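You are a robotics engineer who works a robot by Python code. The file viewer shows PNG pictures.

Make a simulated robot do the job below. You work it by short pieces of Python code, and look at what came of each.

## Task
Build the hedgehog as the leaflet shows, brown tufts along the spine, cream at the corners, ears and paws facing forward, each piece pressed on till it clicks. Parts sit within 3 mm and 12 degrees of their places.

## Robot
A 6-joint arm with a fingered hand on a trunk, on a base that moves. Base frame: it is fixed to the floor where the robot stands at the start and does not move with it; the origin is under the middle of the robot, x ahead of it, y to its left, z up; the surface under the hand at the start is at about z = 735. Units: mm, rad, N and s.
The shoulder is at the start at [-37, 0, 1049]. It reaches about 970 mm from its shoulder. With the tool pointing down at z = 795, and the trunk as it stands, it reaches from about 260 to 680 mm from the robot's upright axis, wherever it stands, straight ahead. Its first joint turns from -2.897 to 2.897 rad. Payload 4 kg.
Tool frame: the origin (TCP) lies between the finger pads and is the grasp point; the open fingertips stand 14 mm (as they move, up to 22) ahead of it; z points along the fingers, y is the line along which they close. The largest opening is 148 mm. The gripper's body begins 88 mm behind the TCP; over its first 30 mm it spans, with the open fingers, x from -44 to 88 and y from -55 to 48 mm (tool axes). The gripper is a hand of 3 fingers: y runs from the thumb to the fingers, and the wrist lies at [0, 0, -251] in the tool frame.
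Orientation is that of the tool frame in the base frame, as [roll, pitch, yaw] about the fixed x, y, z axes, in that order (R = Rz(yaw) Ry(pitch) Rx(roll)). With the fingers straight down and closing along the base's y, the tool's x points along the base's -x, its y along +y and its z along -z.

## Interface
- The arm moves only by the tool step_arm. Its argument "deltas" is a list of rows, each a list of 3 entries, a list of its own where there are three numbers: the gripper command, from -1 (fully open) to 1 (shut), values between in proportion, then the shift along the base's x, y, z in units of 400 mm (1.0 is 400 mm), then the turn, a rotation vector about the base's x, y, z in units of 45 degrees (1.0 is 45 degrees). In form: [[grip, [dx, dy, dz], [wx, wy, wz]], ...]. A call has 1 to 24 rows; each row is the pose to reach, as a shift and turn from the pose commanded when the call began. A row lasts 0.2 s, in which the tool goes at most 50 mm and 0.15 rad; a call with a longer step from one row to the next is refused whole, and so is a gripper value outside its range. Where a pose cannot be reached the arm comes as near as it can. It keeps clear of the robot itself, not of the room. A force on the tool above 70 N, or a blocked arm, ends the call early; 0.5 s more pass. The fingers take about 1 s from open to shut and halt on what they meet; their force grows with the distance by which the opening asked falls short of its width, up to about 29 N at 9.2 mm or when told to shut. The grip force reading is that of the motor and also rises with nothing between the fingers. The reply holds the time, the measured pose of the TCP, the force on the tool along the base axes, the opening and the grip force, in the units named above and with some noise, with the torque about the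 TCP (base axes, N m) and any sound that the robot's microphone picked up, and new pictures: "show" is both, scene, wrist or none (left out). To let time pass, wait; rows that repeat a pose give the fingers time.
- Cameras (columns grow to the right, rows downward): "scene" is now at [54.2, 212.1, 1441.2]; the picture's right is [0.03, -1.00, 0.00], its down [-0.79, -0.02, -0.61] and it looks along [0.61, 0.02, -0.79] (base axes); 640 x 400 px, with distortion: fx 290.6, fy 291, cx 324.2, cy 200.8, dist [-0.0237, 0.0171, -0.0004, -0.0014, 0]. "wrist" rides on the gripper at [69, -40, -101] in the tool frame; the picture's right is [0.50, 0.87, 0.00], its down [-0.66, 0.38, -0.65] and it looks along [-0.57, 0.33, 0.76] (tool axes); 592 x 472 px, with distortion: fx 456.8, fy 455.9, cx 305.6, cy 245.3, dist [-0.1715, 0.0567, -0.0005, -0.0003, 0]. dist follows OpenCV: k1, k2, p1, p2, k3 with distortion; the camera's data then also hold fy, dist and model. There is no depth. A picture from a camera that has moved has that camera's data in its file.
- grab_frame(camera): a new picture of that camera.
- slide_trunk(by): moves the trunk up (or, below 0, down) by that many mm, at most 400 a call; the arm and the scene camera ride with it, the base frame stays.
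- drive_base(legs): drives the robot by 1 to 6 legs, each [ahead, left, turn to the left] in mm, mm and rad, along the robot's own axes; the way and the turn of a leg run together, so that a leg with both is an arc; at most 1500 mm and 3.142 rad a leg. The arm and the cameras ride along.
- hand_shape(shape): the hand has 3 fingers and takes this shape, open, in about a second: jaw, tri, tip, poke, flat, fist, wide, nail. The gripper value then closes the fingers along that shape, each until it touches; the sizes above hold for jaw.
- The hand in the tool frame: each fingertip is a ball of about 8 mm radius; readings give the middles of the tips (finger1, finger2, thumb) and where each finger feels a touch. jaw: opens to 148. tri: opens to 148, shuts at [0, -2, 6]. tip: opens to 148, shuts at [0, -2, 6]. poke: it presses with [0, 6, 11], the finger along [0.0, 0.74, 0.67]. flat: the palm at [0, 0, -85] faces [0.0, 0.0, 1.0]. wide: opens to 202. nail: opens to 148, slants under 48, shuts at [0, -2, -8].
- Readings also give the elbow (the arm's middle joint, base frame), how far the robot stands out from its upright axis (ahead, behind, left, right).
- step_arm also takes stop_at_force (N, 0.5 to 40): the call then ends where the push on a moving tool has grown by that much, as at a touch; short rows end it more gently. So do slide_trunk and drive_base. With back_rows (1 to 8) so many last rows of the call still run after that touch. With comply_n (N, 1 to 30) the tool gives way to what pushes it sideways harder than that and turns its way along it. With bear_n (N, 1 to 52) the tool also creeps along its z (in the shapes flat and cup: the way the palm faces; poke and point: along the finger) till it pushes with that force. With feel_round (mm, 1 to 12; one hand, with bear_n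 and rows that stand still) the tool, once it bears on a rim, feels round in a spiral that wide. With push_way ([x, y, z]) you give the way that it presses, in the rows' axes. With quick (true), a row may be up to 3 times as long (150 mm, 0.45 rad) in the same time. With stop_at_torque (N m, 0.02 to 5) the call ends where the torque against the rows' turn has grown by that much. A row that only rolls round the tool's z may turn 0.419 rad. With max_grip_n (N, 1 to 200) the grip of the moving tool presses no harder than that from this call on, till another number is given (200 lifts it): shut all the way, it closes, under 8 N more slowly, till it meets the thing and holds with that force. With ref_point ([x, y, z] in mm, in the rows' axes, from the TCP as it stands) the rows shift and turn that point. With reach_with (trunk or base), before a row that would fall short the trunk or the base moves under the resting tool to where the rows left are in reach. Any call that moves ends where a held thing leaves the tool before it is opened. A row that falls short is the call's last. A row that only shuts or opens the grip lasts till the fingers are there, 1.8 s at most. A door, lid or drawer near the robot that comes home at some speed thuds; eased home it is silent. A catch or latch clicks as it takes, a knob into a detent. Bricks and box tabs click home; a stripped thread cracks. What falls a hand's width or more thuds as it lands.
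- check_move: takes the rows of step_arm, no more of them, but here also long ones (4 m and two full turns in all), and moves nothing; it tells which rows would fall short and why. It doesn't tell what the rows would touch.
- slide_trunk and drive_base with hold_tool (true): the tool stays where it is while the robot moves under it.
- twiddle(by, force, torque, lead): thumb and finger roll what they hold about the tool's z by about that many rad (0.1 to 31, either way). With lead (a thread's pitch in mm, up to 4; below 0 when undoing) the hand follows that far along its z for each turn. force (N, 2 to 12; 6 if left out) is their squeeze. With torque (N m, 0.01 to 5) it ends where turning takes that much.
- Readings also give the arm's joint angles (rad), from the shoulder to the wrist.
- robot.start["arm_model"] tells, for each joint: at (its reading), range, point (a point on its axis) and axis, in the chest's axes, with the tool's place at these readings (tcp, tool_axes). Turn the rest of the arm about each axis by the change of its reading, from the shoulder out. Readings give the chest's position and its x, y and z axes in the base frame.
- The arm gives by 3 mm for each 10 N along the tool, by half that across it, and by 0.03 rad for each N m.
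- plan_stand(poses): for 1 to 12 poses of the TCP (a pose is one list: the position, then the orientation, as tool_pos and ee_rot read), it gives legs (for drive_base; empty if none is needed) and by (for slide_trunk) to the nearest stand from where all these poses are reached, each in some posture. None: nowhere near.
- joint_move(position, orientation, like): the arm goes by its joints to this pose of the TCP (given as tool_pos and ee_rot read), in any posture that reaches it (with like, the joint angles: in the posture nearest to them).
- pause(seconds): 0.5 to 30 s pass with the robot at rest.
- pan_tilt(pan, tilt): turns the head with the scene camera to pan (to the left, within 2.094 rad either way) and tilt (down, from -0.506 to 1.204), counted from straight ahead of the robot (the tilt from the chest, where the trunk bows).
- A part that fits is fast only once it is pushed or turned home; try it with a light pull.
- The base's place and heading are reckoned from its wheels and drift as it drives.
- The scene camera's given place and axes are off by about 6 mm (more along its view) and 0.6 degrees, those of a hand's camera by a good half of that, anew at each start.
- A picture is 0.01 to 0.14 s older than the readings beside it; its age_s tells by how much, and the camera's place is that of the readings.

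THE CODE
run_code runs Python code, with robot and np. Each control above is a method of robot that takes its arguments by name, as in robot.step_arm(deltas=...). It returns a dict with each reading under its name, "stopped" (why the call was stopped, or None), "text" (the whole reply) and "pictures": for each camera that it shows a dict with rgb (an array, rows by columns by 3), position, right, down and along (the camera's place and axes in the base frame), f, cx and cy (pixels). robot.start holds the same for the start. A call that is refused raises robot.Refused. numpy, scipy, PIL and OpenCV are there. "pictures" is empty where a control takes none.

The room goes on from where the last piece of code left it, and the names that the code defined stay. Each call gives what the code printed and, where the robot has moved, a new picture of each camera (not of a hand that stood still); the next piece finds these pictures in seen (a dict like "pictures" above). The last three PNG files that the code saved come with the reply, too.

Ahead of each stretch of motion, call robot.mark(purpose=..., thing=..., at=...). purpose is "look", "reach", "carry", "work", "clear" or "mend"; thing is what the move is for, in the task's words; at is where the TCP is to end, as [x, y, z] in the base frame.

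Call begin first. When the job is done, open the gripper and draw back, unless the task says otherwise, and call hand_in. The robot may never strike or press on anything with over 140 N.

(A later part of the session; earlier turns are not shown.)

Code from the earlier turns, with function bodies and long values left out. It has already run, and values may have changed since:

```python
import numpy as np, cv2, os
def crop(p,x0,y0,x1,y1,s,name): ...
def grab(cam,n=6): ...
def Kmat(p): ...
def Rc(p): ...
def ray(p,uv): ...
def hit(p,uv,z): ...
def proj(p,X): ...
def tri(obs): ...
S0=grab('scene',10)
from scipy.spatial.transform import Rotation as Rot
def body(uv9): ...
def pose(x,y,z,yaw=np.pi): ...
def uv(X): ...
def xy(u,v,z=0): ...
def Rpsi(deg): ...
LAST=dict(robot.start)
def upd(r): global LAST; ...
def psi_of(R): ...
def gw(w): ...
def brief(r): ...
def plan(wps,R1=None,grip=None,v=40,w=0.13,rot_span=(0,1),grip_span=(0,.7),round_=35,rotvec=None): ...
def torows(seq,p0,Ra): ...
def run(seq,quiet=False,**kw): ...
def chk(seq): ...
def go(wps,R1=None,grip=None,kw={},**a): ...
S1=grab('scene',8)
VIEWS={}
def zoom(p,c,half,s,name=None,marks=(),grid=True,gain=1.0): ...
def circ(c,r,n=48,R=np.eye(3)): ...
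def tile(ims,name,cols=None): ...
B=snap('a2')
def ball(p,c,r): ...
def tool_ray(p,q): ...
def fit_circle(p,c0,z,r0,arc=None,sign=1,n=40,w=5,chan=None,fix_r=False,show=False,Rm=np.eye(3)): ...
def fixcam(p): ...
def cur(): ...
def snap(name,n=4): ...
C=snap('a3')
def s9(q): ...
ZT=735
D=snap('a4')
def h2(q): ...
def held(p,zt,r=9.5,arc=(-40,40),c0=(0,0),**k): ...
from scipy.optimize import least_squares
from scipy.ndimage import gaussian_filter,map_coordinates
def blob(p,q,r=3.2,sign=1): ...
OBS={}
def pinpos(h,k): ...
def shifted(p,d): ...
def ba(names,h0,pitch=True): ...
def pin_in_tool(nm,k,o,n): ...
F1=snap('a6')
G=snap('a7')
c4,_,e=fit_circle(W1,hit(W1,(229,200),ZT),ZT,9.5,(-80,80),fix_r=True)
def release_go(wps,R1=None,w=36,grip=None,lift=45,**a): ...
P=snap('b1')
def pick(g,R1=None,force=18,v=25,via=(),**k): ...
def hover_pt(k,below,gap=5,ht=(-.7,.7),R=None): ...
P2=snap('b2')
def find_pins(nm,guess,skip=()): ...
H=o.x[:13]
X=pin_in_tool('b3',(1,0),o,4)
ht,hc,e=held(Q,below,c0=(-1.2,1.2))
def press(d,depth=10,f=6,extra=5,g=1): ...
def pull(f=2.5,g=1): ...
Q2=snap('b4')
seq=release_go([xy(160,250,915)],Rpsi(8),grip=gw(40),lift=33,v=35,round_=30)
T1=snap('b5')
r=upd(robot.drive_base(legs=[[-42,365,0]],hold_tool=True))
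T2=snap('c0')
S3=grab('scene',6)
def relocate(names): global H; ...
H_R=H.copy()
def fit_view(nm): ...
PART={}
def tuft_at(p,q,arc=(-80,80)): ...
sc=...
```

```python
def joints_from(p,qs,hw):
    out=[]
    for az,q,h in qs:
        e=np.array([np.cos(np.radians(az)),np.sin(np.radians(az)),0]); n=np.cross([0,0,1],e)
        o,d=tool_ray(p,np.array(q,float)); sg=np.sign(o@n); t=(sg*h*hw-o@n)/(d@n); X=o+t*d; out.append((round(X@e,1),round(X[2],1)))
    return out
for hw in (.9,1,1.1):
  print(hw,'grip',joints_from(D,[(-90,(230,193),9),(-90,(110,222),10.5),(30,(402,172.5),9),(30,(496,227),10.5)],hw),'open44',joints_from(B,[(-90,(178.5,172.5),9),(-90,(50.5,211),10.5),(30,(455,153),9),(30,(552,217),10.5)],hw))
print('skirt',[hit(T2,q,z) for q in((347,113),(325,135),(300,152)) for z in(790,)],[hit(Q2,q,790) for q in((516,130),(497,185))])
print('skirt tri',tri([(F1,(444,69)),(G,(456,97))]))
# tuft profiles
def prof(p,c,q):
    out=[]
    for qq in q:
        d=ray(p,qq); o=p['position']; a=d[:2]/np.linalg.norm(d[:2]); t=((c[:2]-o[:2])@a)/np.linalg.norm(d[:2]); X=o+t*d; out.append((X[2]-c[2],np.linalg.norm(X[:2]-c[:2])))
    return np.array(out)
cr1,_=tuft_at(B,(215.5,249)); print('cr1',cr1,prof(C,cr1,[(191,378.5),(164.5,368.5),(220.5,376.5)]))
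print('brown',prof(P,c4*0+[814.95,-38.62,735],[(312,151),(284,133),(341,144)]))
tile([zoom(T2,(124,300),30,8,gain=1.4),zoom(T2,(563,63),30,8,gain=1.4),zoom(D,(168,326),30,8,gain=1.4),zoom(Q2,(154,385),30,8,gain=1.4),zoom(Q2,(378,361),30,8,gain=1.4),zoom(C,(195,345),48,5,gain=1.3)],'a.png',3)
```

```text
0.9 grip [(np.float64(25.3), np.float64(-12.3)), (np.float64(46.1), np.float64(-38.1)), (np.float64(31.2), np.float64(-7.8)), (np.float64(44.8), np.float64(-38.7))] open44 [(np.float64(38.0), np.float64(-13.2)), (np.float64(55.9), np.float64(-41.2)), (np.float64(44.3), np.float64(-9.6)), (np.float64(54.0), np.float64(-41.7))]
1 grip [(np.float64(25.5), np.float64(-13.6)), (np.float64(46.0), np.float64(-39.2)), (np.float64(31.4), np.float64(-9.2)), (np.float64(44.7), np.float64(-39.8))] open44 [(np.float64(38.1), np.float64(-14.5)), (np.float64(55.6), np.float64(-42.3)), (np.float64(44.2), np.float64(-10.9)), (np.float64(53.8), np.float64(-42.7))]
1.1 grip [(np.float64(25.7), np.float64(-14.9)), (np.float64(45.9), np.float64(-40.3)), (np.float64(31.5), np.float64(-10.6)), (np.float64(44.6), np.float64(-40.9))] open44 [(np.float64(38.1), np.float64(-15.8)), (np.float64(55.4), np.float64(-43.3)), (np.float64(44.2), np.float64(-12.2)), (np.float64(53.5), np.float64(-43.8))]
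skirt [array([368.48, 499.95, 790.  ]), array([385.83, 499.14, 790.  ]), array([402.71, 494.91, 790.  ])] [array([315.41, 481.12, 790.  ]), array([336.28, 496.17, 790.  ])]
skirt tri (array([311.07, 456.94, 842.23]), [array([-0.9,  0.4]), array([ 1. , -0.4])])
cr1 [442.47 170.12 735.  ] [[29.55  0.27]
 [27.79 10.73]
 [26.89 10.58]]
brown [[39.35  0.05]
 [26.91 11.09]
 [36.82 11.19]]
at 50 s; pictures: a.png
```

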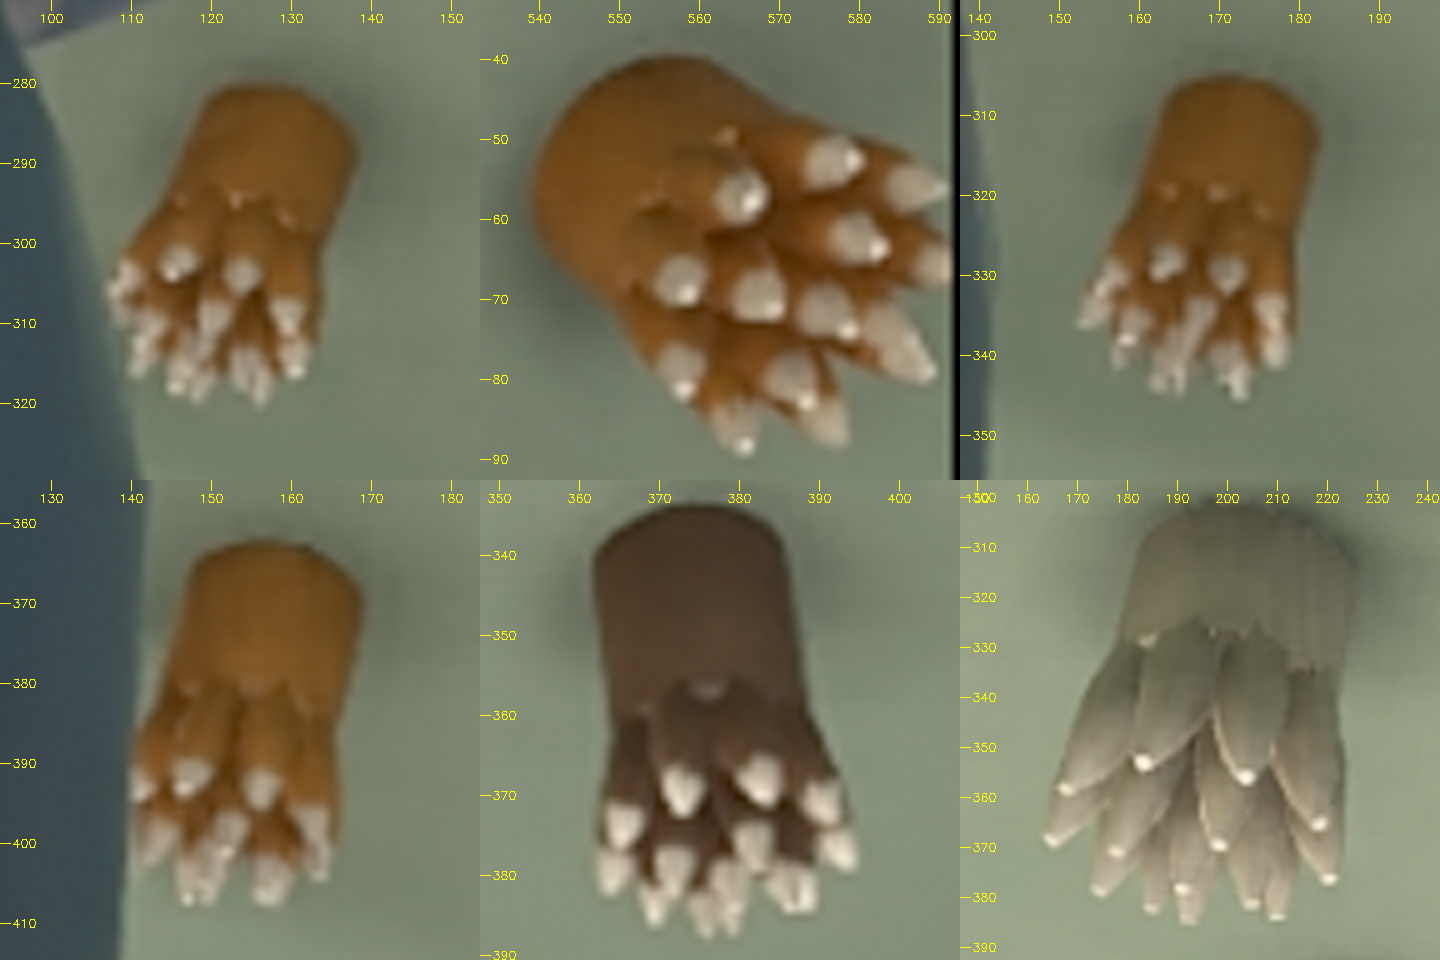

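```python
def fingers(w):
    r=w/2+8; k=(r-15)/15
    th=[(r,6),(25.5+12.6*k,-13.6-k),(46+9.6*k,-39.2-3*k),(40,-90)]; f=[(r,6),(31.4+12.8*k,-9.2-1.7*k),(44.7+9.1*k,-39.8-3*k),(40,-90)]
    P=[];Rr=[]
    for az,ch in((-90,th),(30,f),(150,f)):
        e=np.array([np.cos(np.radians(az)),np.sin(np.radians(az)),0])
        for (a,b),rad in zip(zip(ch[:-1],ch[1:]),(9,9.5,11)):
            for t in np.linspace(0,1,8): q=np.array(a)*(1-t)+np.array(b)*t; P.append(e*q[0]+[0,0,q[1]]); Rr.append(rad)
    return np.array(P),np.array(Rr)
TUFT={'b':(39,21),'r':(35,18),'c':(30,14)}
def tuft_pts(k,kind):
    Ht,hc=TUFT[kind]; b=pinpos(H,k)-[0,0,10]
    return np.vstack([circ(b+[0,0,h],r,20) for h,r in[(0,9.5),(hc/2,9.5),(hc,9.5),((hc+Ht-4)/2,11),(Ht-4,11.5),(Ht-1,6),(Ht,.1)]])
def tiltR(az,deg):
    """lean the wrist toward azimuth az"""
    a=np.radians(az); return Rot.from_rotvec(np.radians(deg)*np.array([-np.sin(a),np.cos(a),0])).as_matrix()
def clearance(k,placed,R,h,w=16):
    b=pinpos(H,k)-[0,0,10]; tcp=b+[0,0,h]-R@[0,0,6]; Pf,Rr=fingers(w); Pw=tcp+Pf@R.T
    ob=np.vstack([tuft_pts(q,t) for q,t in placed.items()]+[pinpos(H,(i,j))[None] for i in range(4) for j in(-1,0,1) if (i,j)!=k and (i,j) not in placed])
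    return (np.linalg.norm(Pw[:,None]-ob[None],axis=2)-Rr[:,None]).min()
def best(k,placed,h,tilts=(0,),azs=(0,),w=(16,28)):
    out=[]
    for t in tilts:
        c=[(min(clearance(k,placed,tiltR(az,t)@Rpsi(ps),h,ww) for ww in w),ps,az) for ps in range(-180,180,6) for az in (azs if t else (0,))]
        c.sort(reverse=True); out.append((t,[(round(float(a),1),b,az) for a,b,az in c[:6]]))
    return out
pl={(i,0):'b' for i in range(4)}
for k in[(1,1),(2,1),(1,-1),(2,-1)]:
    for x in best(k,pl,15,(0,12,20),azs=[(10 if k[1]>0 else 190)+d for d in(-45,0,45)]): print(k,x)
    pl[k]='r'
for k in[(0,1),(3,1),(0,-1),(3,-1)]:
    for x in best(k,pl,11.5,(0,12,20),azs=[(10 if k[1]>0 else 190)+d for d in(-45,0,45)]): print(k,x)
    pl[k]='c'
```

```text
(1, 1) (0, [(-2.7, -114, 0), (-3.3, -132, 0), (-3.5, -48, 0), (-3.6, -120, 0), (-4.0, -126, 0), (-4.5, -108, 0)])
(1, 1) (12, [(2.6, -126, -35), (1.8, -132, -35), (1.8, -132, 10), (1.7, -30, 55), (1.5, -36, 55), (1.4, -120, -35)])
(1, 1) (20, [(4.8, -30, 55), (4.7, -132, 10), (3.9, -126, 10), (3.9, -120, 10), (3.7, -24, 10), (3.7, -132, -35)])
(2, 1) (0, [(-4.5, -108, 0), (-4.7, -114, 0), (-4.7, -138, 0), (-5.1, 132, 0), (-5.1, 12, 0), (-5.6, -132, 0)])
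(2, 1) (12, [(1.5, -126, -35), (1.4, -120, -35), (0.3, -114, 10), (0.0, -132, -35), (-0.2, -126, 10), (-0.4, -120, 10)])
(2, 1) (20, [(3.3, -126, -35), (2.2, -114, 10), (2.2, -120, 10), (1.5, -120, -35), (0.7, -132, -35), (0.0, 120, -35)])
(1, -1) (0, [(-2.9, 132, 0), (-3.3, 138, 0), (-3.5, 156, 0), (-3.6, 150, 0), (-4.0, 144, 0), (-4.5, 72, 0)])
(1, -1) (12, [(2.8, 150, 235), (2.6, 144, 235), (1.5, 48, 145), (1.5, 54, 145), (1.4, 60, 145), (1.2, 138, 190)])
(1, -1) (20, [(4.4, 54, 145), (4.3, 48, 190), (4.2, 150, 190), (3.8, 144, 190), (3.7, 156, 190), (3.7, 150, 235)])
(2, -1) (0, [(-3.6, 132, 0), (-4.7, 156, 0), (-5.1, 42, 0), (-5.5, 6, 0), (-5.5, -114, 0), (-5.6, 138, 0)])
(2, -1) (12, [(1.5, 144, 235), (1.4, 150, 235), (-0.2, 138, 235), (-0.2, 138, 190), (-0.3, 132, 190), (-0.4, 144, 190)])
(2, -1) (20, [(3.1, 144, 235), (3.1, 138, 190), (1.7, 150, 235), (1.2, 132, 190), (0.7, 144, 190), (0.3, 138, 235)])
(0, 1) (0, [(-5.3, -18, 0), (-5.3, 66, 0), (-5.3, -174, 0), (-6.0, -54, 0), (-6.6, 102, 0), (-6.6, -138, 0)])
(0, 1) (12, [(-1.0, -42, 55), (-1.3, -30, 55), (-1.7, -36, 55), (-2.2, -24, 55), (-2.9, -48, 10), (-3.2, -30, 10)])
(0, 1) (20, [(2.7, -36, 55), (1.4, -30, 55), (1.1, -48, 10), (0.5, -42, 10), (-0.4, -42, 55), (-1.1, -54, 10)])
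(3, 1) (0, [(-5.3, -108, 0), (-5.4, 96, 0), (-5.4, -24, 0), (-5.9, -144, 0), (-6.6, 12, 0), (-6.6, 132, 0)])
(3, 1) (12, [(-1.1, -132, -35), (-1.3, -120, -35), (-1.7, -126, -35), (-1.9, -108, 10), (-2.3, -114, -35), (-3.4, -114, 10)])
(3, 1) (20, [(3.1, -126, -35), (0.9, -120, -35), (0.8, -114, 10), (0.2, -132, -35), (0.2, -108, 10), (0.1, -120, 10)])
(0, -1) (0, [(-5.3, 72, 0), (-5.4, 156, 0), (-5.4, -84, 0), (-5.9, 36, 0), (-6.6, -48, 0), (-6.6, -168, 0)])
(0, -1) (12, [(-1.0, 48, 145), (-1.3, 60, 145), (-1.7, 54, 145), (-1.8, 72, 190), (-2.3, 66, 145), (-3.4, 66, 190)])
(0, -1) (20, [(3.1, 54, 145), (0.9, 60, 145), (0.8, 66, 190), (0.2, 72, 190), (0.2, 48, 145), (0.1, 60, 190)])
(3, -1) (0, [(-5.3, 162, 0), (-5.3, 6, 0), (-5.3, -114, 0), (-6.0, 126, 0), (-6.6, 42, 0), (-6.6, -78, 0)])
(3, -1) (12, [(-1.1, 138, 235), (-1.3, 150, 235), (-1.7, 144, 235), (-2.1, 156, 235), (-2.9, 132, 190), (-3.2, 150, 190)])
(3, -1) (20, [(2.8, 144, 235), (1.4, 150, 235), (1.1, 132, 190), (0.5, 138, 190), (-0.3, 138, 235), (-1.1, 126, 190)])
at 50 s; pictures: none, as the robot has not moved
```

```python
tile([zoom(S0,(122,114),20,12),zoom(S1,(131,112),20,12),zoom(S3,(272,104),20,12)],'a.png')
print([uv(tri(o_)[0]) for o_ in ([(S1,(125,115.5)),(S3,(264.5,107.5))],[(S0,(116,117)),(S3,(264.5,107.5))],[(S1,(128.5,124.5)),(S3,(267,115.5))])])
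print('leaflet TL',uv(tri([(S0,(246,116.5)),(S1,(242.5,136.5))])[0]))
```

```text
[array([541.3 , 487.12, 967.1 ]), array([547.38, 489.18, 960.7 ]), array([526.63, 480.42, 950.62])]
leaflet TL [ 417.74  138.29 1005.82]
at 50 s; pictures: a.png
```

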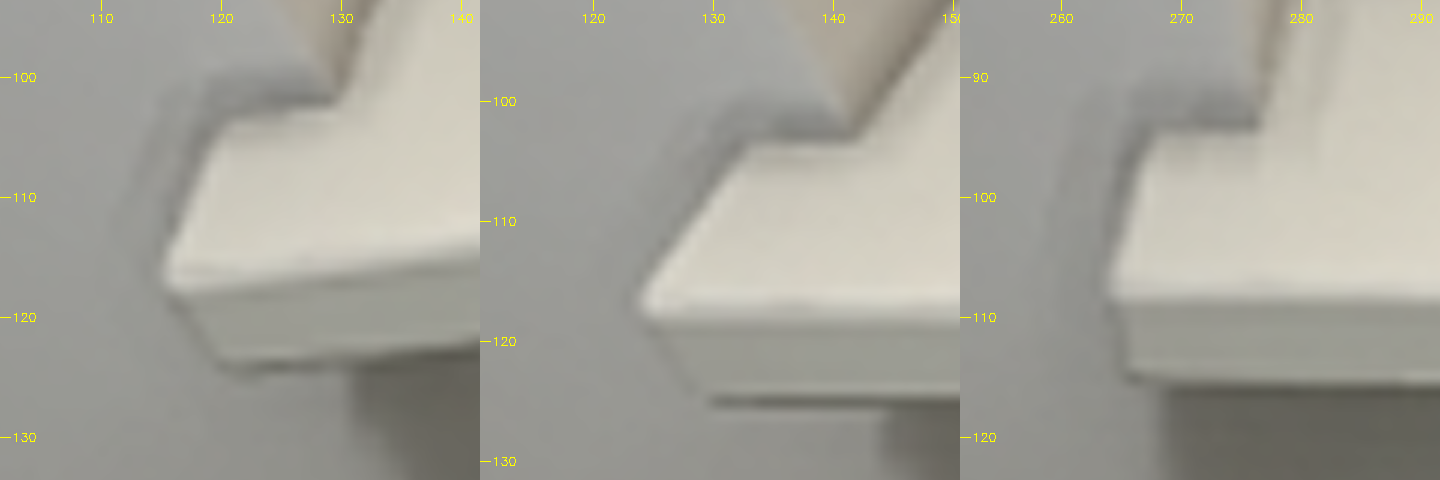

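```python
c=PART['br2']
robot.mark(purpose='reach',thing='brown tuft',at=[c[0],c[1],757])
r=go([(c[0],c[1],900),(c[0],c[1],812)],Rpsi(-30),gw(37),v=40,round_=60,rot_span=(0,.85))
P=snap('c1')
q=proj(P,c)[0]; c2,e=tuft_at(P,q); print(c,c2,e)
zoom(P,q+[0,30],70,6,'a.png',gain=1.3,marks=[proj(P,circ(c2,9.5))])
```

```text
51.5 | [363.4, 565.0, 811.2] | wrist_for [0.2, 0.2, -0.5] | moment [0.0, 0.03, 0.03] | gripper_w 36.7 | finger_fo 0.2 | fingertip [[22.5, 13.2, 5.7], [-23.3, 13.7, 5.8], [-0.1, -27.2, 7.7]] | joint ang [-0.562, 0.483, 0.0, 1.911, -0.162, 0.6, -0.131] | psi -29.8 z [-0.002  0.003 -1.   ]
   >> None ["joints allow a turn about the tool's z of: [3.142, -2.793]", 'stops so far: 1']
[363.67 566.15 735.  ] [363.11 566.67 735.  ] 0.09338869316498355
at 51 s; pictures: scene, wrist, a.png
```

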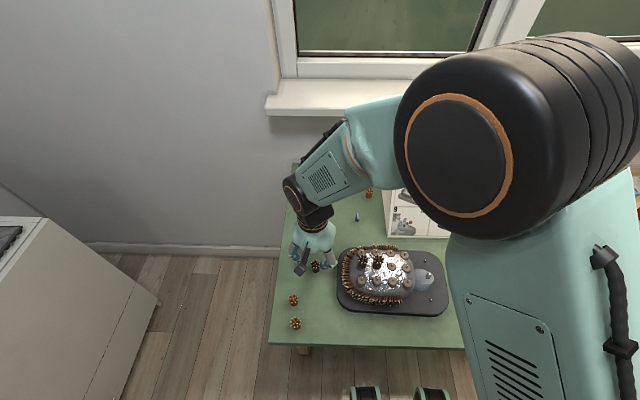

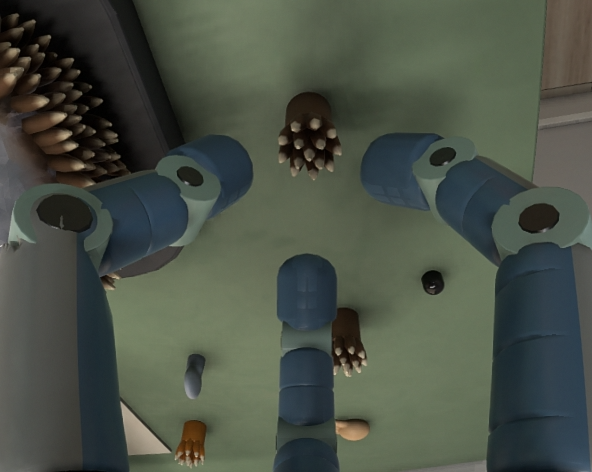

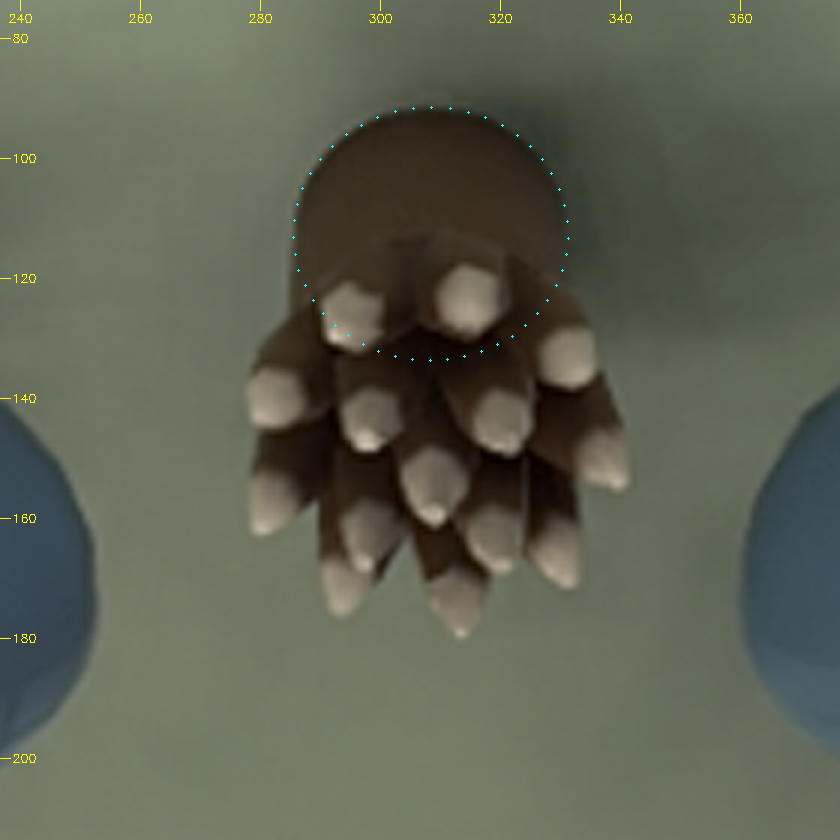

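```python
PLACED={(0,0):'b',(1,0):'b'}
def auto_pins(nm,skip=()):
    p=VIEWS[nm]; g=p['rgb'].astype(float).mean(2); dog=gaussian_filter(g,2.2)-gaussian_filter(g,4.5)
    # occlusion by fingers / held part / placed tufts: keep only pins whose surroundings look like a pad
    out={}
    for i in range(4):
        for j in(-1,0,1):
            k=(i,j)
            if k in PLACED or k in skip: continue
            q=proj(p,pinpos(H,k))[0]
            if not(8<q[0]<584 and 8<q[1]<464): continue
            x0,y0=int(round(q[0])),int(round(q[1])); w=dog[y0-8:y0+9,x0-8:x0+9]; iy,ix=np.unravel_index(w.argmax(),w.shape)
            b=proj(p,pinpos(H,k)-[0,0,10]+np.r_[(p['position']-pinpos(H,k))[:2]/np.linalg.norm((p['position']-pinpos(H,k))[:2])*5,0])[0]
            if not(0<=b[0]<591 and 0<=b[1]<471): col=np.array([140,120,100.])
            else: col=p['rgb'][int(b[1]),int(b[0])].astype(float)
            if w.max()>7 and col[0]>col[2]+8 and col[0]>60: out[k]=blob(p,(x0-8+ix,y0-8+iy),3.5)
    if out:
        dv={k:out[k]-proj(p,pinpos(H,k))[0] for k in out}; m=np.median(list(dv.values()),0)
        out={k:v for k,v in out.items() if np.linalg.norm(dv[k]-m)<2.5}
    OBS[nm]=out; print('pins',list(out))
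def align(nm,k,below,c0=(-1,1)):
    p=VIEWS[nm]; f=fit_view(nm); X=f(pinpos(H,k)); ht,hc,e=held(p,below,c0=c0); print('held',ht,'e',round(e,2),'offset',X-hc)
    zoom(p,(306,150),150,4,'a.png',gain=1.4,marks=[np.vstack([circ([*v,0],5,16)[:,:2] for v in OBS[nm].values()]),proj(p,circ(hc,9.5)),proj(p,circ(X-[0,0,10],1.95,16))])
    return X-hc
r=pick(np.array([c2[0],c2[1],ZT+22]),Rpsi(-30))
P2=snap('c2'); below=P2['tcp'][2]-ZT; hh=held(P2,below); print(below,hh)
if r['gripper_width']>13 and len(r.get('touch',[]))==3:
    t=hover_pt((2,0),below,ht=(-1.3,1.1))
    robot.mark(purpose='carry',thing='brown tuft',at=list(t-[0,0,15]))
    p0,_=cur()
    r=go([[p0[0],p0[1],915],[t[0],t[1],915],t],Rpsi(8),None,v=42,round_=45,rot_span=(.2,.8))
    Q=snap('c3'); auto_pins('c3',[(2,0)]); d=align('c3',(2,0),below)
```

```text
53.9 | [362.8, 568.8, 757.2] | wrist_for [0.3, 0.5, 0.7] | moment [0.02, 0.03, 0.01] | gripper_w 14.5 | finger_fo 12.7 | fingertip [[13.0, 7.0, 5.7], [-13.0, 7.2, 5.6], [0.4, -15.0, 5.7]] | joint ang [-0.56, 0.602, 0.0, 1.895, -0.208, 0.501, -0.079] | psi -30.2 z [ 0.001 -0.004 -1.   ]
   >> None ['mean force: [-0.05, -0.09, 0.25]', 'touch: [[9.0, 4.7, 6.3], [-7.9, 5.1, 5.7], [-0.1, -9.8, 6.1]]', "joints allow a turn about the tool's z of: [2.967, -2.793]", 'stops so far: 1']
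22.448730658876798 (array([-0.39, -0.34, 22.45]), array([363.48, 567.57, 735.  ]), np.float64(0.36652781558752656))
56.7 | [375.4, 386.2, 858.9] | wrist_for [-0.3, -0.5, 0.0] | moment [0.03, 0.01, 0.01] | gripper_w 14.6 | finger_fo 12.8 | fingertip [[13.0, 7.0, 5.7], [-13.0, 7.2, 5.6], [0.4, -15.0, 5.7]] | joint ang [-0.206, 0.197, 0.0, 2.215, -0.072, 0.56, -1.223] | psi 8.2 z [-0.004 -0.003 -1.   ]
   >> None ['touch: [[7.9, 5.5, 6.7], [-7.2, 5.0, 5.9], [-0.3, -9.7, 6.1]]', "joints allow a turn about the tool's z of: [4.189, -1.745]", 'stops so far: 1']
pins [(0, -1), (1, -1), (1, 1), (2, -1), (3, -1), (3, 0)]
view off [ 0.02 -0.42  1.16] [0.51 0.01 0.02] res px 0.5992482731306836
held [ 0.05  1.47 22.45] e 0.85 offset [ 1.99  1.02 -5.48]
at 57 s; pictures: scene, wrist, a.png
```

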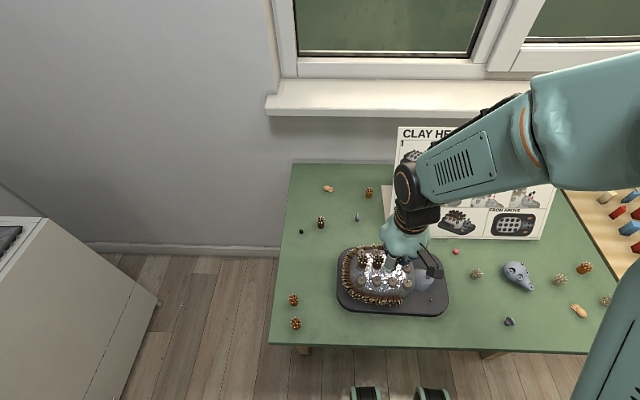

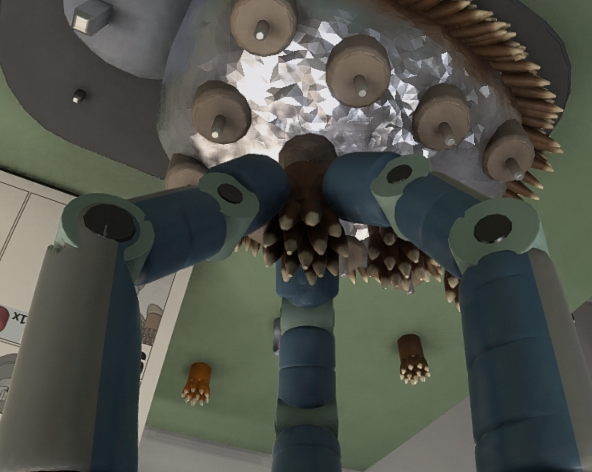

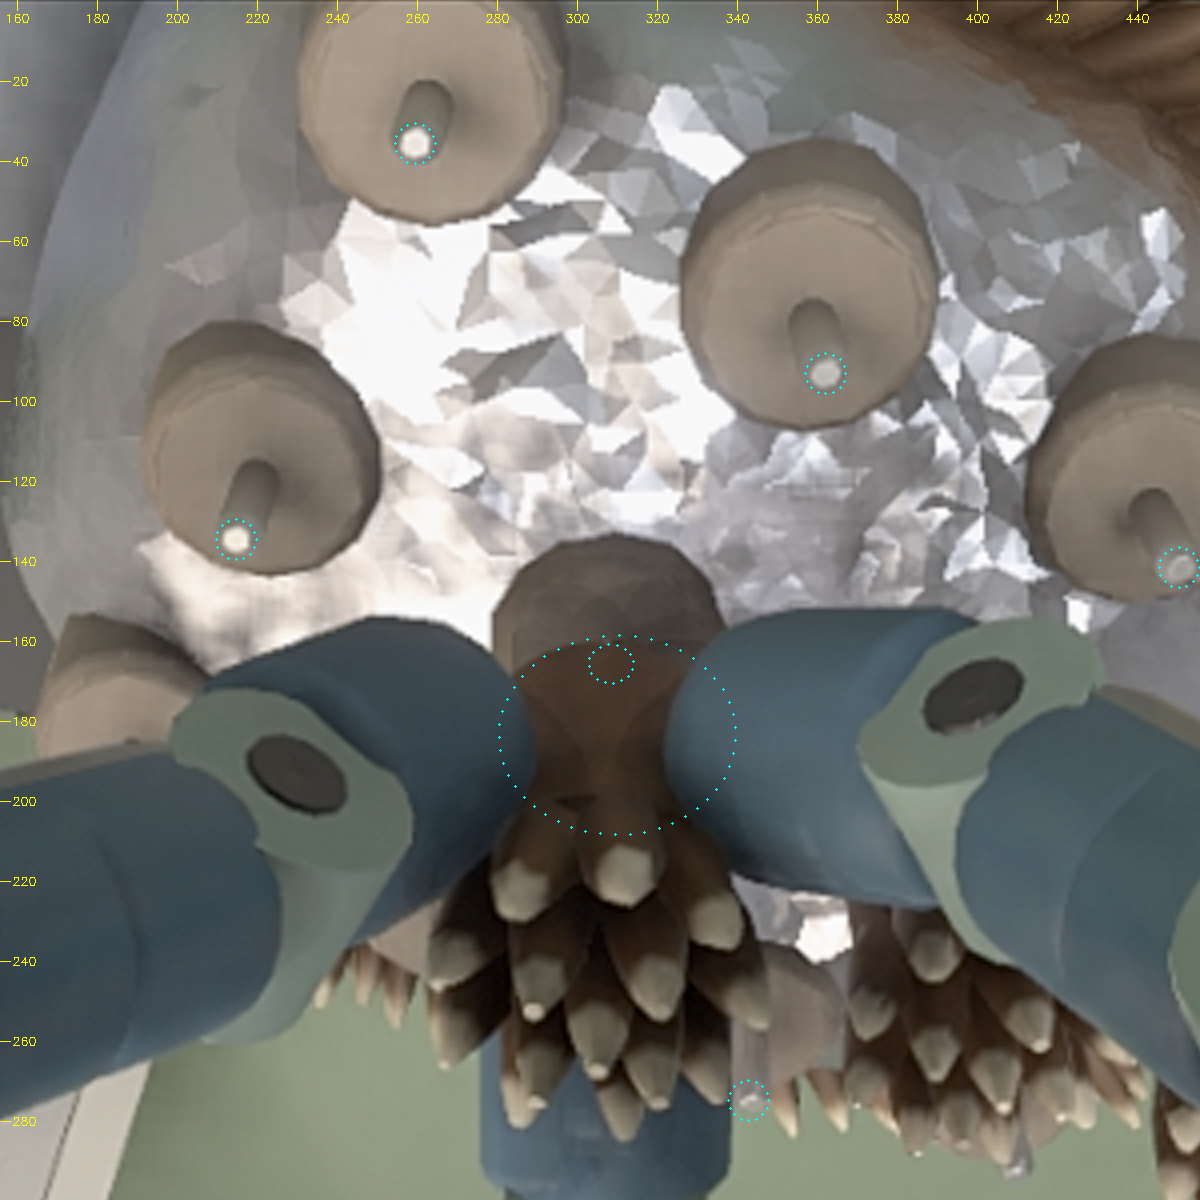

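```python
def held(p,zt,r=9.5,arc=(-28,28),c0=(0,0),Rp=None,**k):
    R=p['Rt']@np.diag([1,-1,-1.]) if Rp is None else Rp; c=p['tcp']+p['Rt']@np.array([c0[0],c0[1],zt])
    c,rr,e=fit_circle(p,c,c[2],r,arc,fix_r=True,n=24,Rm=R,**k); return p['Rt'].T@(c-p['tcp']),c,e
for ch in (None,(-.3,.3,1)):
    print(held(Q,below,c0=(-1,1),chan=ch),held(Q,below,c0=(-1,1),chan=ch,w=3))
d=align('c3',(2,0),below)
ht,hc,e=held(Q,below,c0=(-1,1)); zoom(Q,(308,165),35,14,'a.png',gain=1.8,marks=[proj(Q,circ(hc,9.5))])
```

```text
(array([ 0.3 ,  2.07, 22.45]), array([374.22, 388.34, 836.22]), np.float64(0.8395201843979475)) (array([-0.65,  0.92, 22.45]), array([375.34, 387.34, 836.22]), np.float64(0.30041552308468067))
(array([-0.65,  0.97, 22.45]), array([375.33, 387.39, 836.22]), np.float64(0.28504590838163657)) (array([-0.65,  0.94, 22.45]), array([375.33, 387.36, 836.22]), np.float64(0.22886275433609002))
view off [ 0.02 -0.42  1.16] [0.51 0.01 0.02] res px 0.5992482731306836
held [ 0.3   2.07 22.45] e 0.84 offset [ 2.33  0.46 -5.48]
at 57 s; pictures: a.png
```

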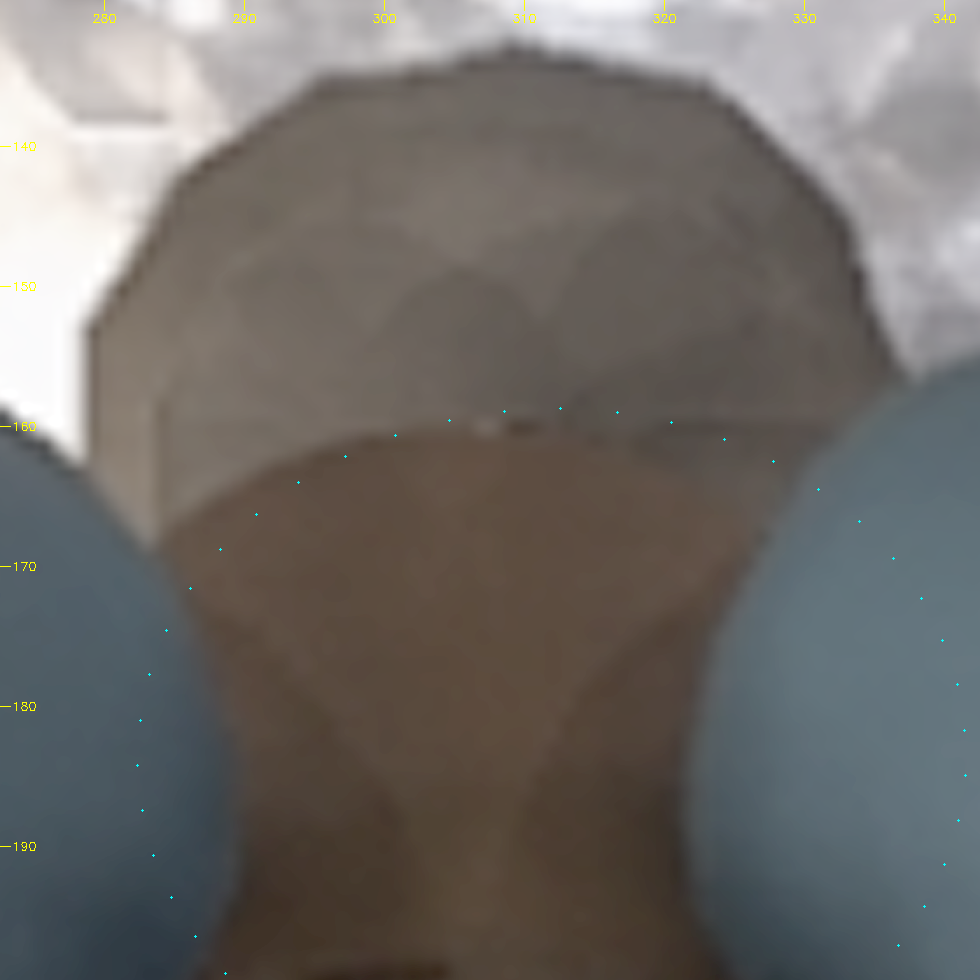

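```python
def align(nm,k,below,c0=(-1,1),chan=(-1,0,1),Rp=None,arc=(-30,30)):
    p=VIEWS[nm]; f=fit_view(nm); X=f(pinpos(H,k)); ht,hc,e=held(p,below,c0=c0,chan=chan,Rp=Rp,arc=arc); print('held',ht,'e',round(e,2),'offset',X-hc)
    a=zoom(p,(306,150),150,3,gain=1.4,marks=[np.vstack([circ([*v,0],5,16)[:,:2] for v in OBS[nm].values()])])
    b=zoom(p,proj(p,hc)[0]-[0,10],45,10,gain=1.8,marks=[proj(p,circ(hc,9.5)),proj(p,circ(X-[0,0,10],1.95,16))]); tile([a,b],'a.png')
    return X-hc
d=align('c3',(2,0),below)
robot.mark(purpose='work',thing='brown tuft',at=[377,388,844])
r=press(d)
if 'snap' in r['text']: pull(); PLACED[(2,0)]='b'
```

```text
view off [ 0.02 -0.42  1.16] [0.51 0.01 0.02] res px 0.5992482731306836
held [-1.11  0.61 22.45] e 0.3 offset [ 0.72  1.7  -5.48]
58.8 | [374.1, 387.5, 848.0] | wrist_for [-4.6, -0.8, 0.8] | moment [0.01, 0.08, 0.0] | gripper_w 14.5 | finger_fo 17.5 | fingertip [[13.0, 7.0, 5.7], [-11.9, 8.0, 5.0], [-0.1, -15.5, 4.8]] | joint ang [-0.208, 0.227, 0.0, 2.217, -0.079, 0.529, -1.215] | psi 8.2 z [-0.004 -0.003 -1.   ]
   >> stopped in row 8: the force on the tool changed by as much as was asked; the commanded pose now lies on the row's line, as far along as the tool got ['touch: [[7.9, 5.0, 6.4], [-7.9, 5.2, 5.5], [-0.2, -10.3, 5.2]]', "joints allow a turn about the tool's z of: [4.189, -1.745]", 'heard: snap', 'stops so far: 1', "stopped in row 8: the force on the tool changed by as much as was asked; the commanded pose now lies on the row's line, as far along as the tool got"]
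sank past pin top 5.200355381229542
pull: stopped in row 3: the force on the tool changed by as much a rose 0.1 [-2.7, -0.6, -0.5] []
at 60 s; pictures: scene, wrist, a.png
```

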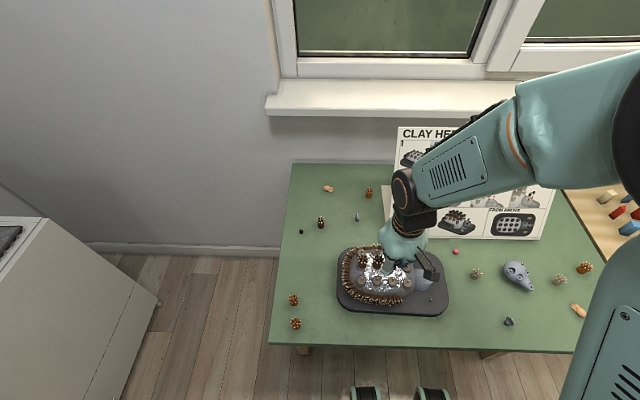

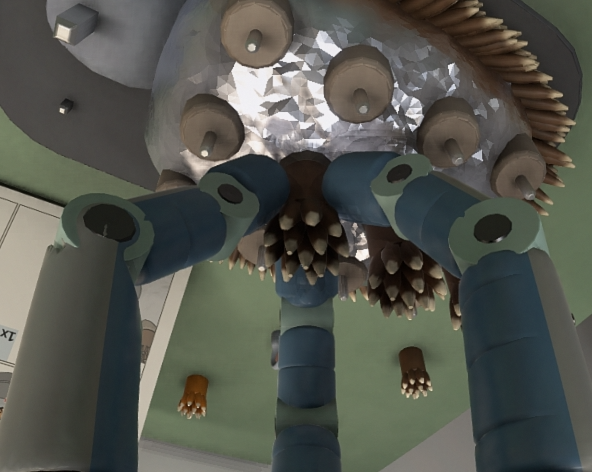

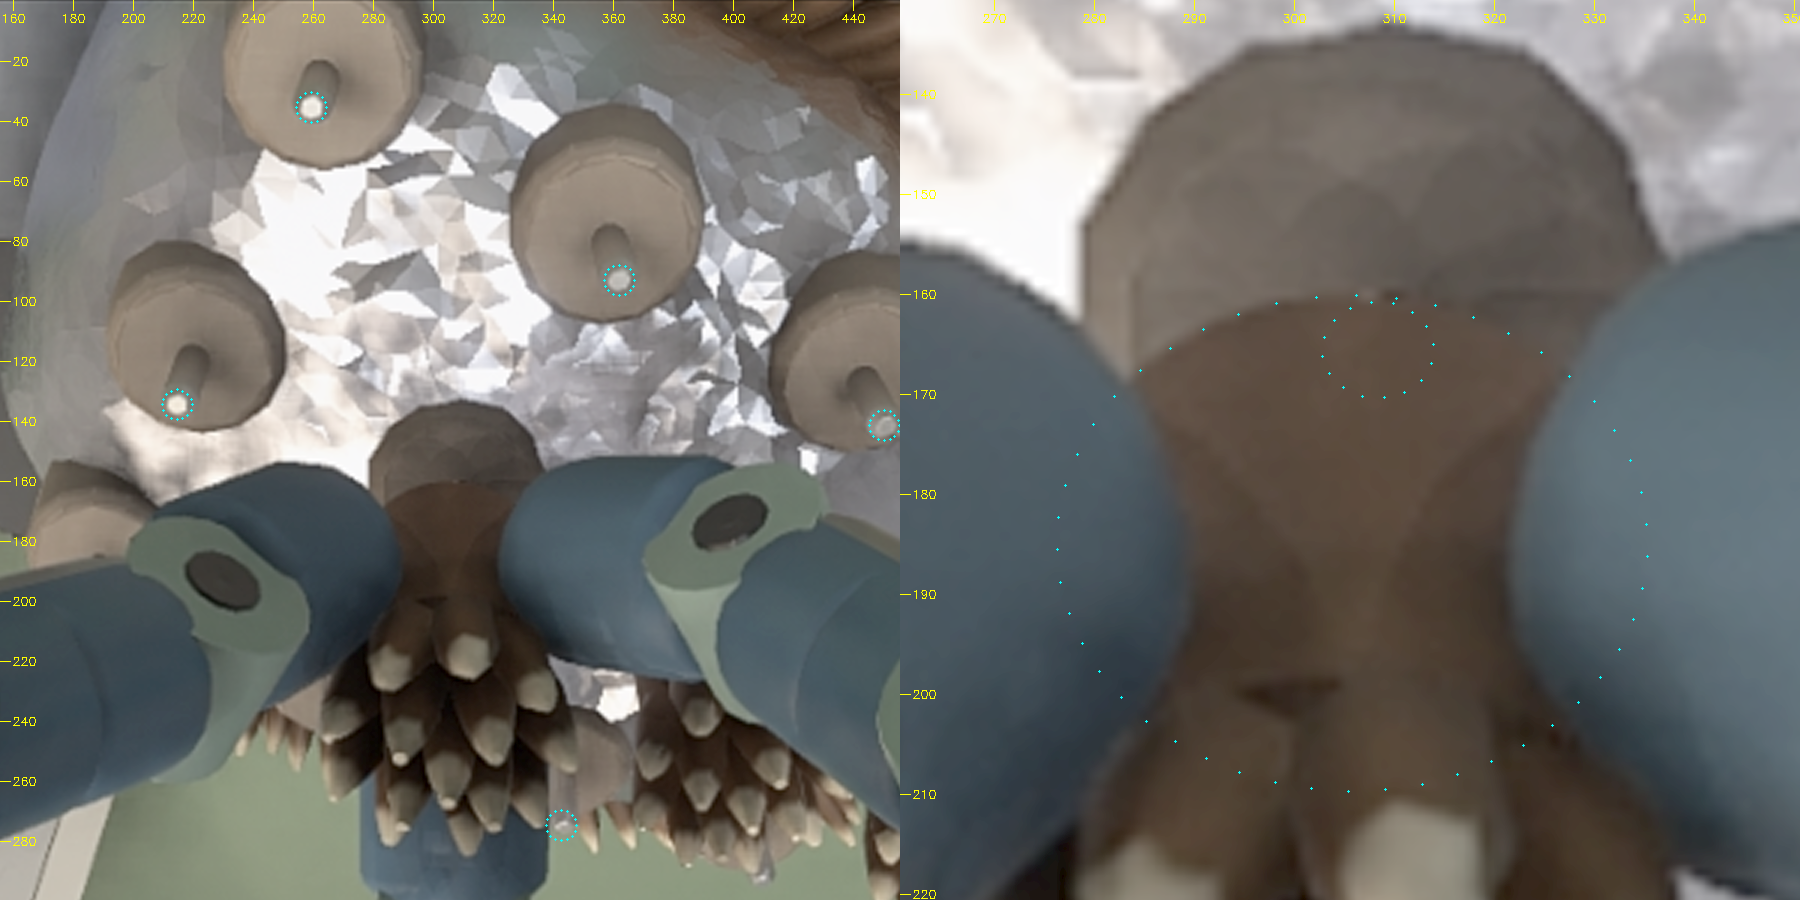

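```python
def seat_check(nm,k,r=9.5,chan=(-1,0,1)):
    p=snap(nm); auto_pins(nm,[k]); f=fit_view(nm); X=f(pinpos(H,k))
    out=[]
    for dz in (6,8,10,12):
        c,rr,e=fit_circle(p,X,X[2]-dz,r,(-28,28),fix_r=True,n=24,chan=chan,w=6); v=p['position']-X; v[2]=0; v/=np.linalg.norm(v)
        out.append((dz,round((c-X)@v,2),round(np.cross(v,c-X)[2],2),round(e,2)))
    print(out,'pin in tool',p['Rt'].T@(X-[0,0,10]-p['tcp']))
    zoom(p,proj(p,X-[0,0,10])[0]-[0,15],45,10,'a.png',gain=1.8,marks=[proj(p,circ(X-[0,0,10],r))]); return p
Q2=seat_check('c4',(2,0))
```

```text
pins [(0, -1), (1, -1), (1, 1), (2, -1), (2, 1), (3, -1), (3, 0)]
view off [ 0.09 -0.22 -0.92] [ 0.24  0.29 -0.02] res px 0.7613771144545183
[(6, np.float64(2.39), np.float64(-0.08), np.float64(0.38)), (8, np.float64(1.16), np.float64(-0.27), np.float64(0.34)), (10, np.float64(0.03), np.float64(-0.29), np.float64(0.36)), (12, np.float64(2.16), np.float64(-0.49), np.float64(0.25))] pin in tool [-2.29  1.15 25.12]
at 60 s; pictures: a.png
```

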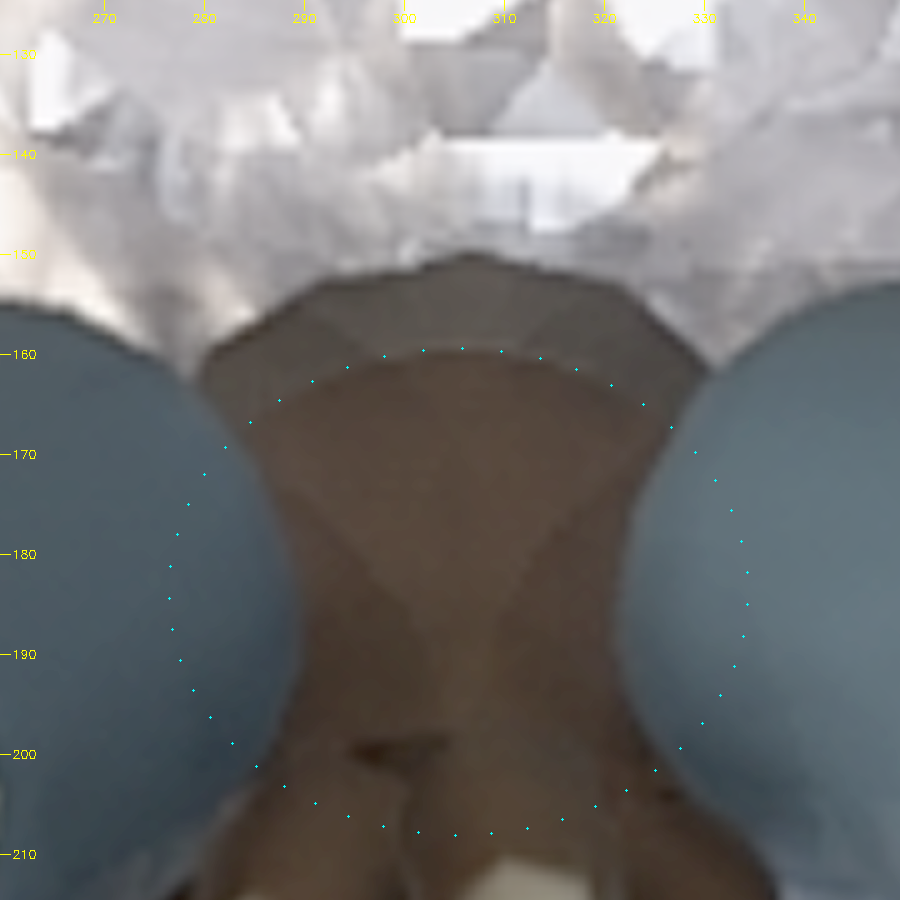

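```python
VIEWS['b4']=Q2b=VIEWS['b4']
Hs=H.copy(); H=H_R.copy(); _pl=dict(PLACED); PLACED.clear(); PLACED[(0,0)]='b'; auto_pins('b4',[(1,0)]); PLACED.update(_pl); H=Hs
def full_ba(groups):
    names=[(g,n) for g,ns in enumerate(groups) for n in ns]; G=len(groups)
    def mk(x,g):
        z=x[:4]; s=x[4+6*g:10+6*g]; return np.r_[s[:3],34,34,np.array([z[0],z[1],z[1],z[0],z[2],z[3],z[3],z[2]])+s[3]]
    def res(x):
        out=[]
        for g in range(G): out+=[x[7+6*g]/(1.5 if g else .01),x[8+6*g]/.005,x[9+6*g]/.005]
        for n,(g,nm) in enumerate(names):
            d=x[4+6*G+6*n:10+6*G+6*n].copy(); out+=list(d[:3]/.7)+list(d[3:]/.002); d[3:5]+=x[8+6*g:10+6*g]
            q=shifted(VIEWS[nm],d); ks=list(OBS[nm]); h=mk(x,g)
            out+=list(((proj(q,[pinpos(h,k) for k in ks])-np.array([OBS[nm][k] for k in ks]))/.25).ravel())
        return np.array(out)
    x0=np.r_[828.5,831.8,825,830,np.tile(np.r_[H[:3],0,0,0],G),np.zeros(6*len(names))]
    o=least_squares(res,x0,x_scale=np.r_[np.ones(4),np.tile([1,1,.01,1,.01,.01],G),np.tile([1,1,1,.01,.01,.01],len(names))],loss='soft_l1')
    print(o.x[:4],o.x[4:4+6*G].reshape(-1,6)*[1,1,57.3,1,57.3,57.3],np.sqrt(np.mean(o.fun**2)))
    out={}
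    for n,(g,nm) in enumerate(names):
        d=o.x[4+6*G+6*n:10+6*G+6*n].copy(); d[3:5]+=o.x[8+6*g:10+6*g]; out[nm]=(shifted(VIEWS[nm],d),mk(o.x,g),d)
    return out
B_=full_ba([['a4','a5','a6','a7','b3','b4'],['c0','c3','c4']])
for nm,k in(('a7',(0,0)),('b4',(1,0)),('c4',(2,0)),('c3',(2,0))):
    q,h,d=B_[nm]; p=VIEWS[nm]; X=p['position']+Rc(p)@(Rc(q).T@(pinpos(h,k)-[0,0,10]-q['position'])); print(nm,p['Rt'].T@(X-p['tcp']),d[:3],{kk:tuple(np.round(proj(q,pinpos(h,kk))[0]-v,1).tolist()) for kk,v in OBS[nm].items()})
tile([zoom(VIEWS[n],(308,220),75,4,gain=1.7) for n in('a7','b4','c4')],'a.png')
```

```text
pins [(0, -1), (0, 1), (1, -1), (1, 1), (2, -1), (3, 0), (3, 1)]
[828.48 831.84 825.01 829.84] [[374.04 405.46 -79.53   0.    -0.01   0.1 ]
 [373.31 405.72 -79.56  -0.2    0.36   0.21]] 0.7672963693032805
a7 [-1.11  1.38 23.7 ] [ 0.22  0.86 -0.45] {(1, -1): (-0.1, 0.1), (0, -1): (0.1, 0.1), (2, 0): (0.0, -0.3)}
b4 [-2.72  1.79 23.87] [-0.14  0.87  0.14] {(0, -1): (-0.0, 0.7), (0, 1): (0.6, -0.1), (1, -1): (-0.2, 0.3), (1, 1): (0.2, 0.0), (2, -1): (-0.1, -1.0), (3, 0): (0.0, -0.1), (3, 1): (-0.0, -0.0)}
c4 [-2.29  1.08 25.01] [-0.02  0.12 -1.31] {(0, -1): (-0.0, -0.0), (1, -1): (0.1, 0.6), (1, 1): (0.3, -0.2), (2, -1): (-0.3, 0.0), (2, 1): (-0.0, -0.1), (3, -1): (0.1, -0.1), (3, 0): (-0.1, -0.0)}
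c3 [-2.11  2.15 37.84] [-0.06 -0.05  0.79] {(0, -1): (-0.0, 0.2), (1, -1): (-0.1, -0.1), (1, 1): (0.6, 0.2), (2, -1): (-0.2, 0.1), (3, -1): (0.1, -0.1), (3, 0): (-0.0, -0.1)}
at 60 s; pictures: a.png
```

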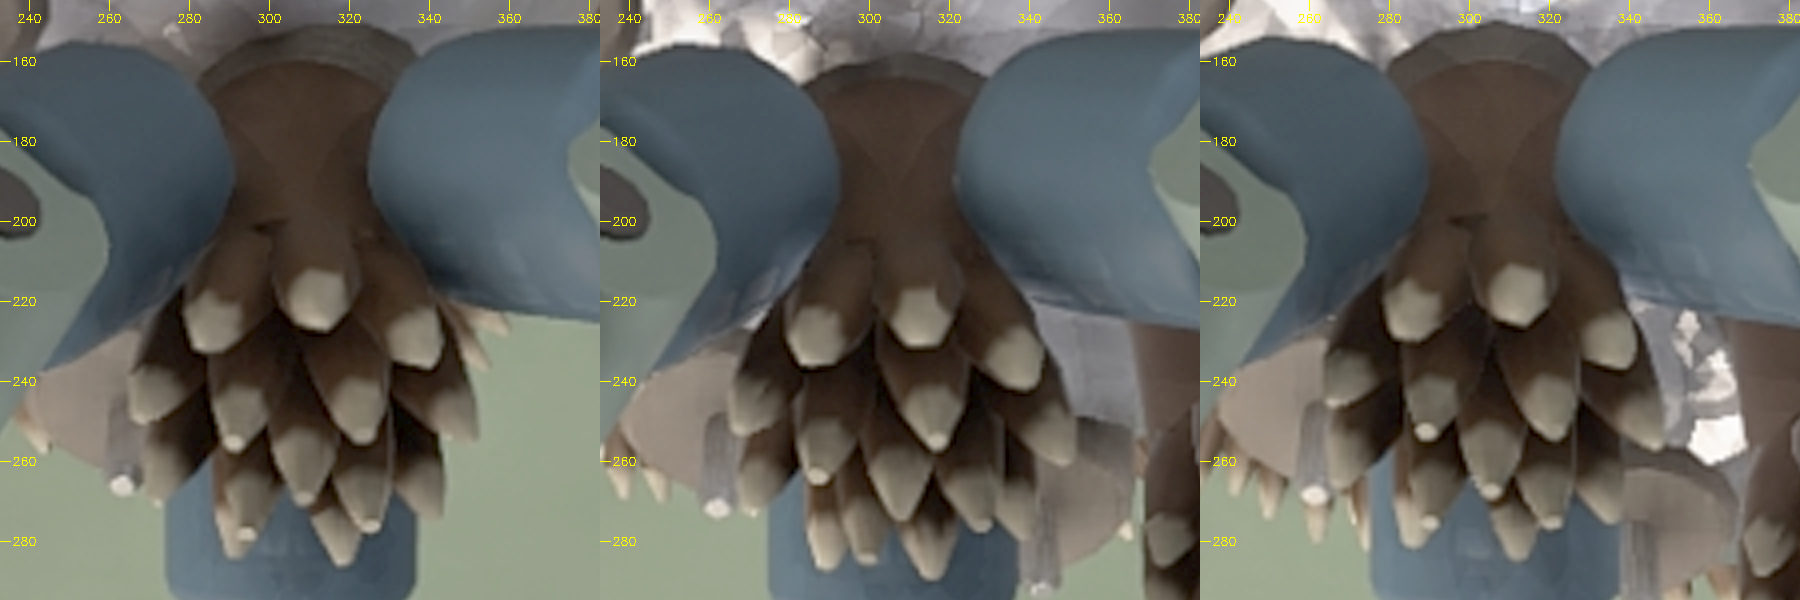

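```python
q,h,d=B_['c4']; H=h.copy(); ZT=734
c=PART['br1']
robot.mark(purpose='reach',thing='brown tuft',at=[c[0],c[1],757])
seq=release_go([(c[0],c[1],900),(c[0],c[1],812)],Rpsi(8),w=34,grip=gw(37),lift=34,round_=50)
r=run(seq)
P=snap('d1')
q=proj(P,c)[0]; c2,e=tuft_at(P,q); print(c,c2,e)
zoom(P,q+[0,30],70,6,'a.png',gain=1.3,marks=[proj(P,circ(c2,9.5))])
```

```text
63.3 | [495.5, 589.5, 811.1] | wrist_for [0.7, -0.1, -0.9] | moment [0.02, -0.02, -0.03] | gripper_w 38.5 | finger_fo 0.0 | fingertip [[23.3, 14.2, 6.5], [-23.3, 13.2, 5.4], [-0.4, -27.1, 6.3]] | joint ang [-0.433, 0.702, 0.0, 1.431, -0.101, 0.843, -0.993] | psi 8.3 z [ 0.004  0.002 -1.   ]
   >> None ["joints allow a turn about the tool's z of: [4.014, -1.92]", 'stops so far: 1']
[493.63 586.97 735.  ] [495.18 589.82 734.  ] 0.0500544442804105
at 63 s; pictures: scene, wrist, a.png
```

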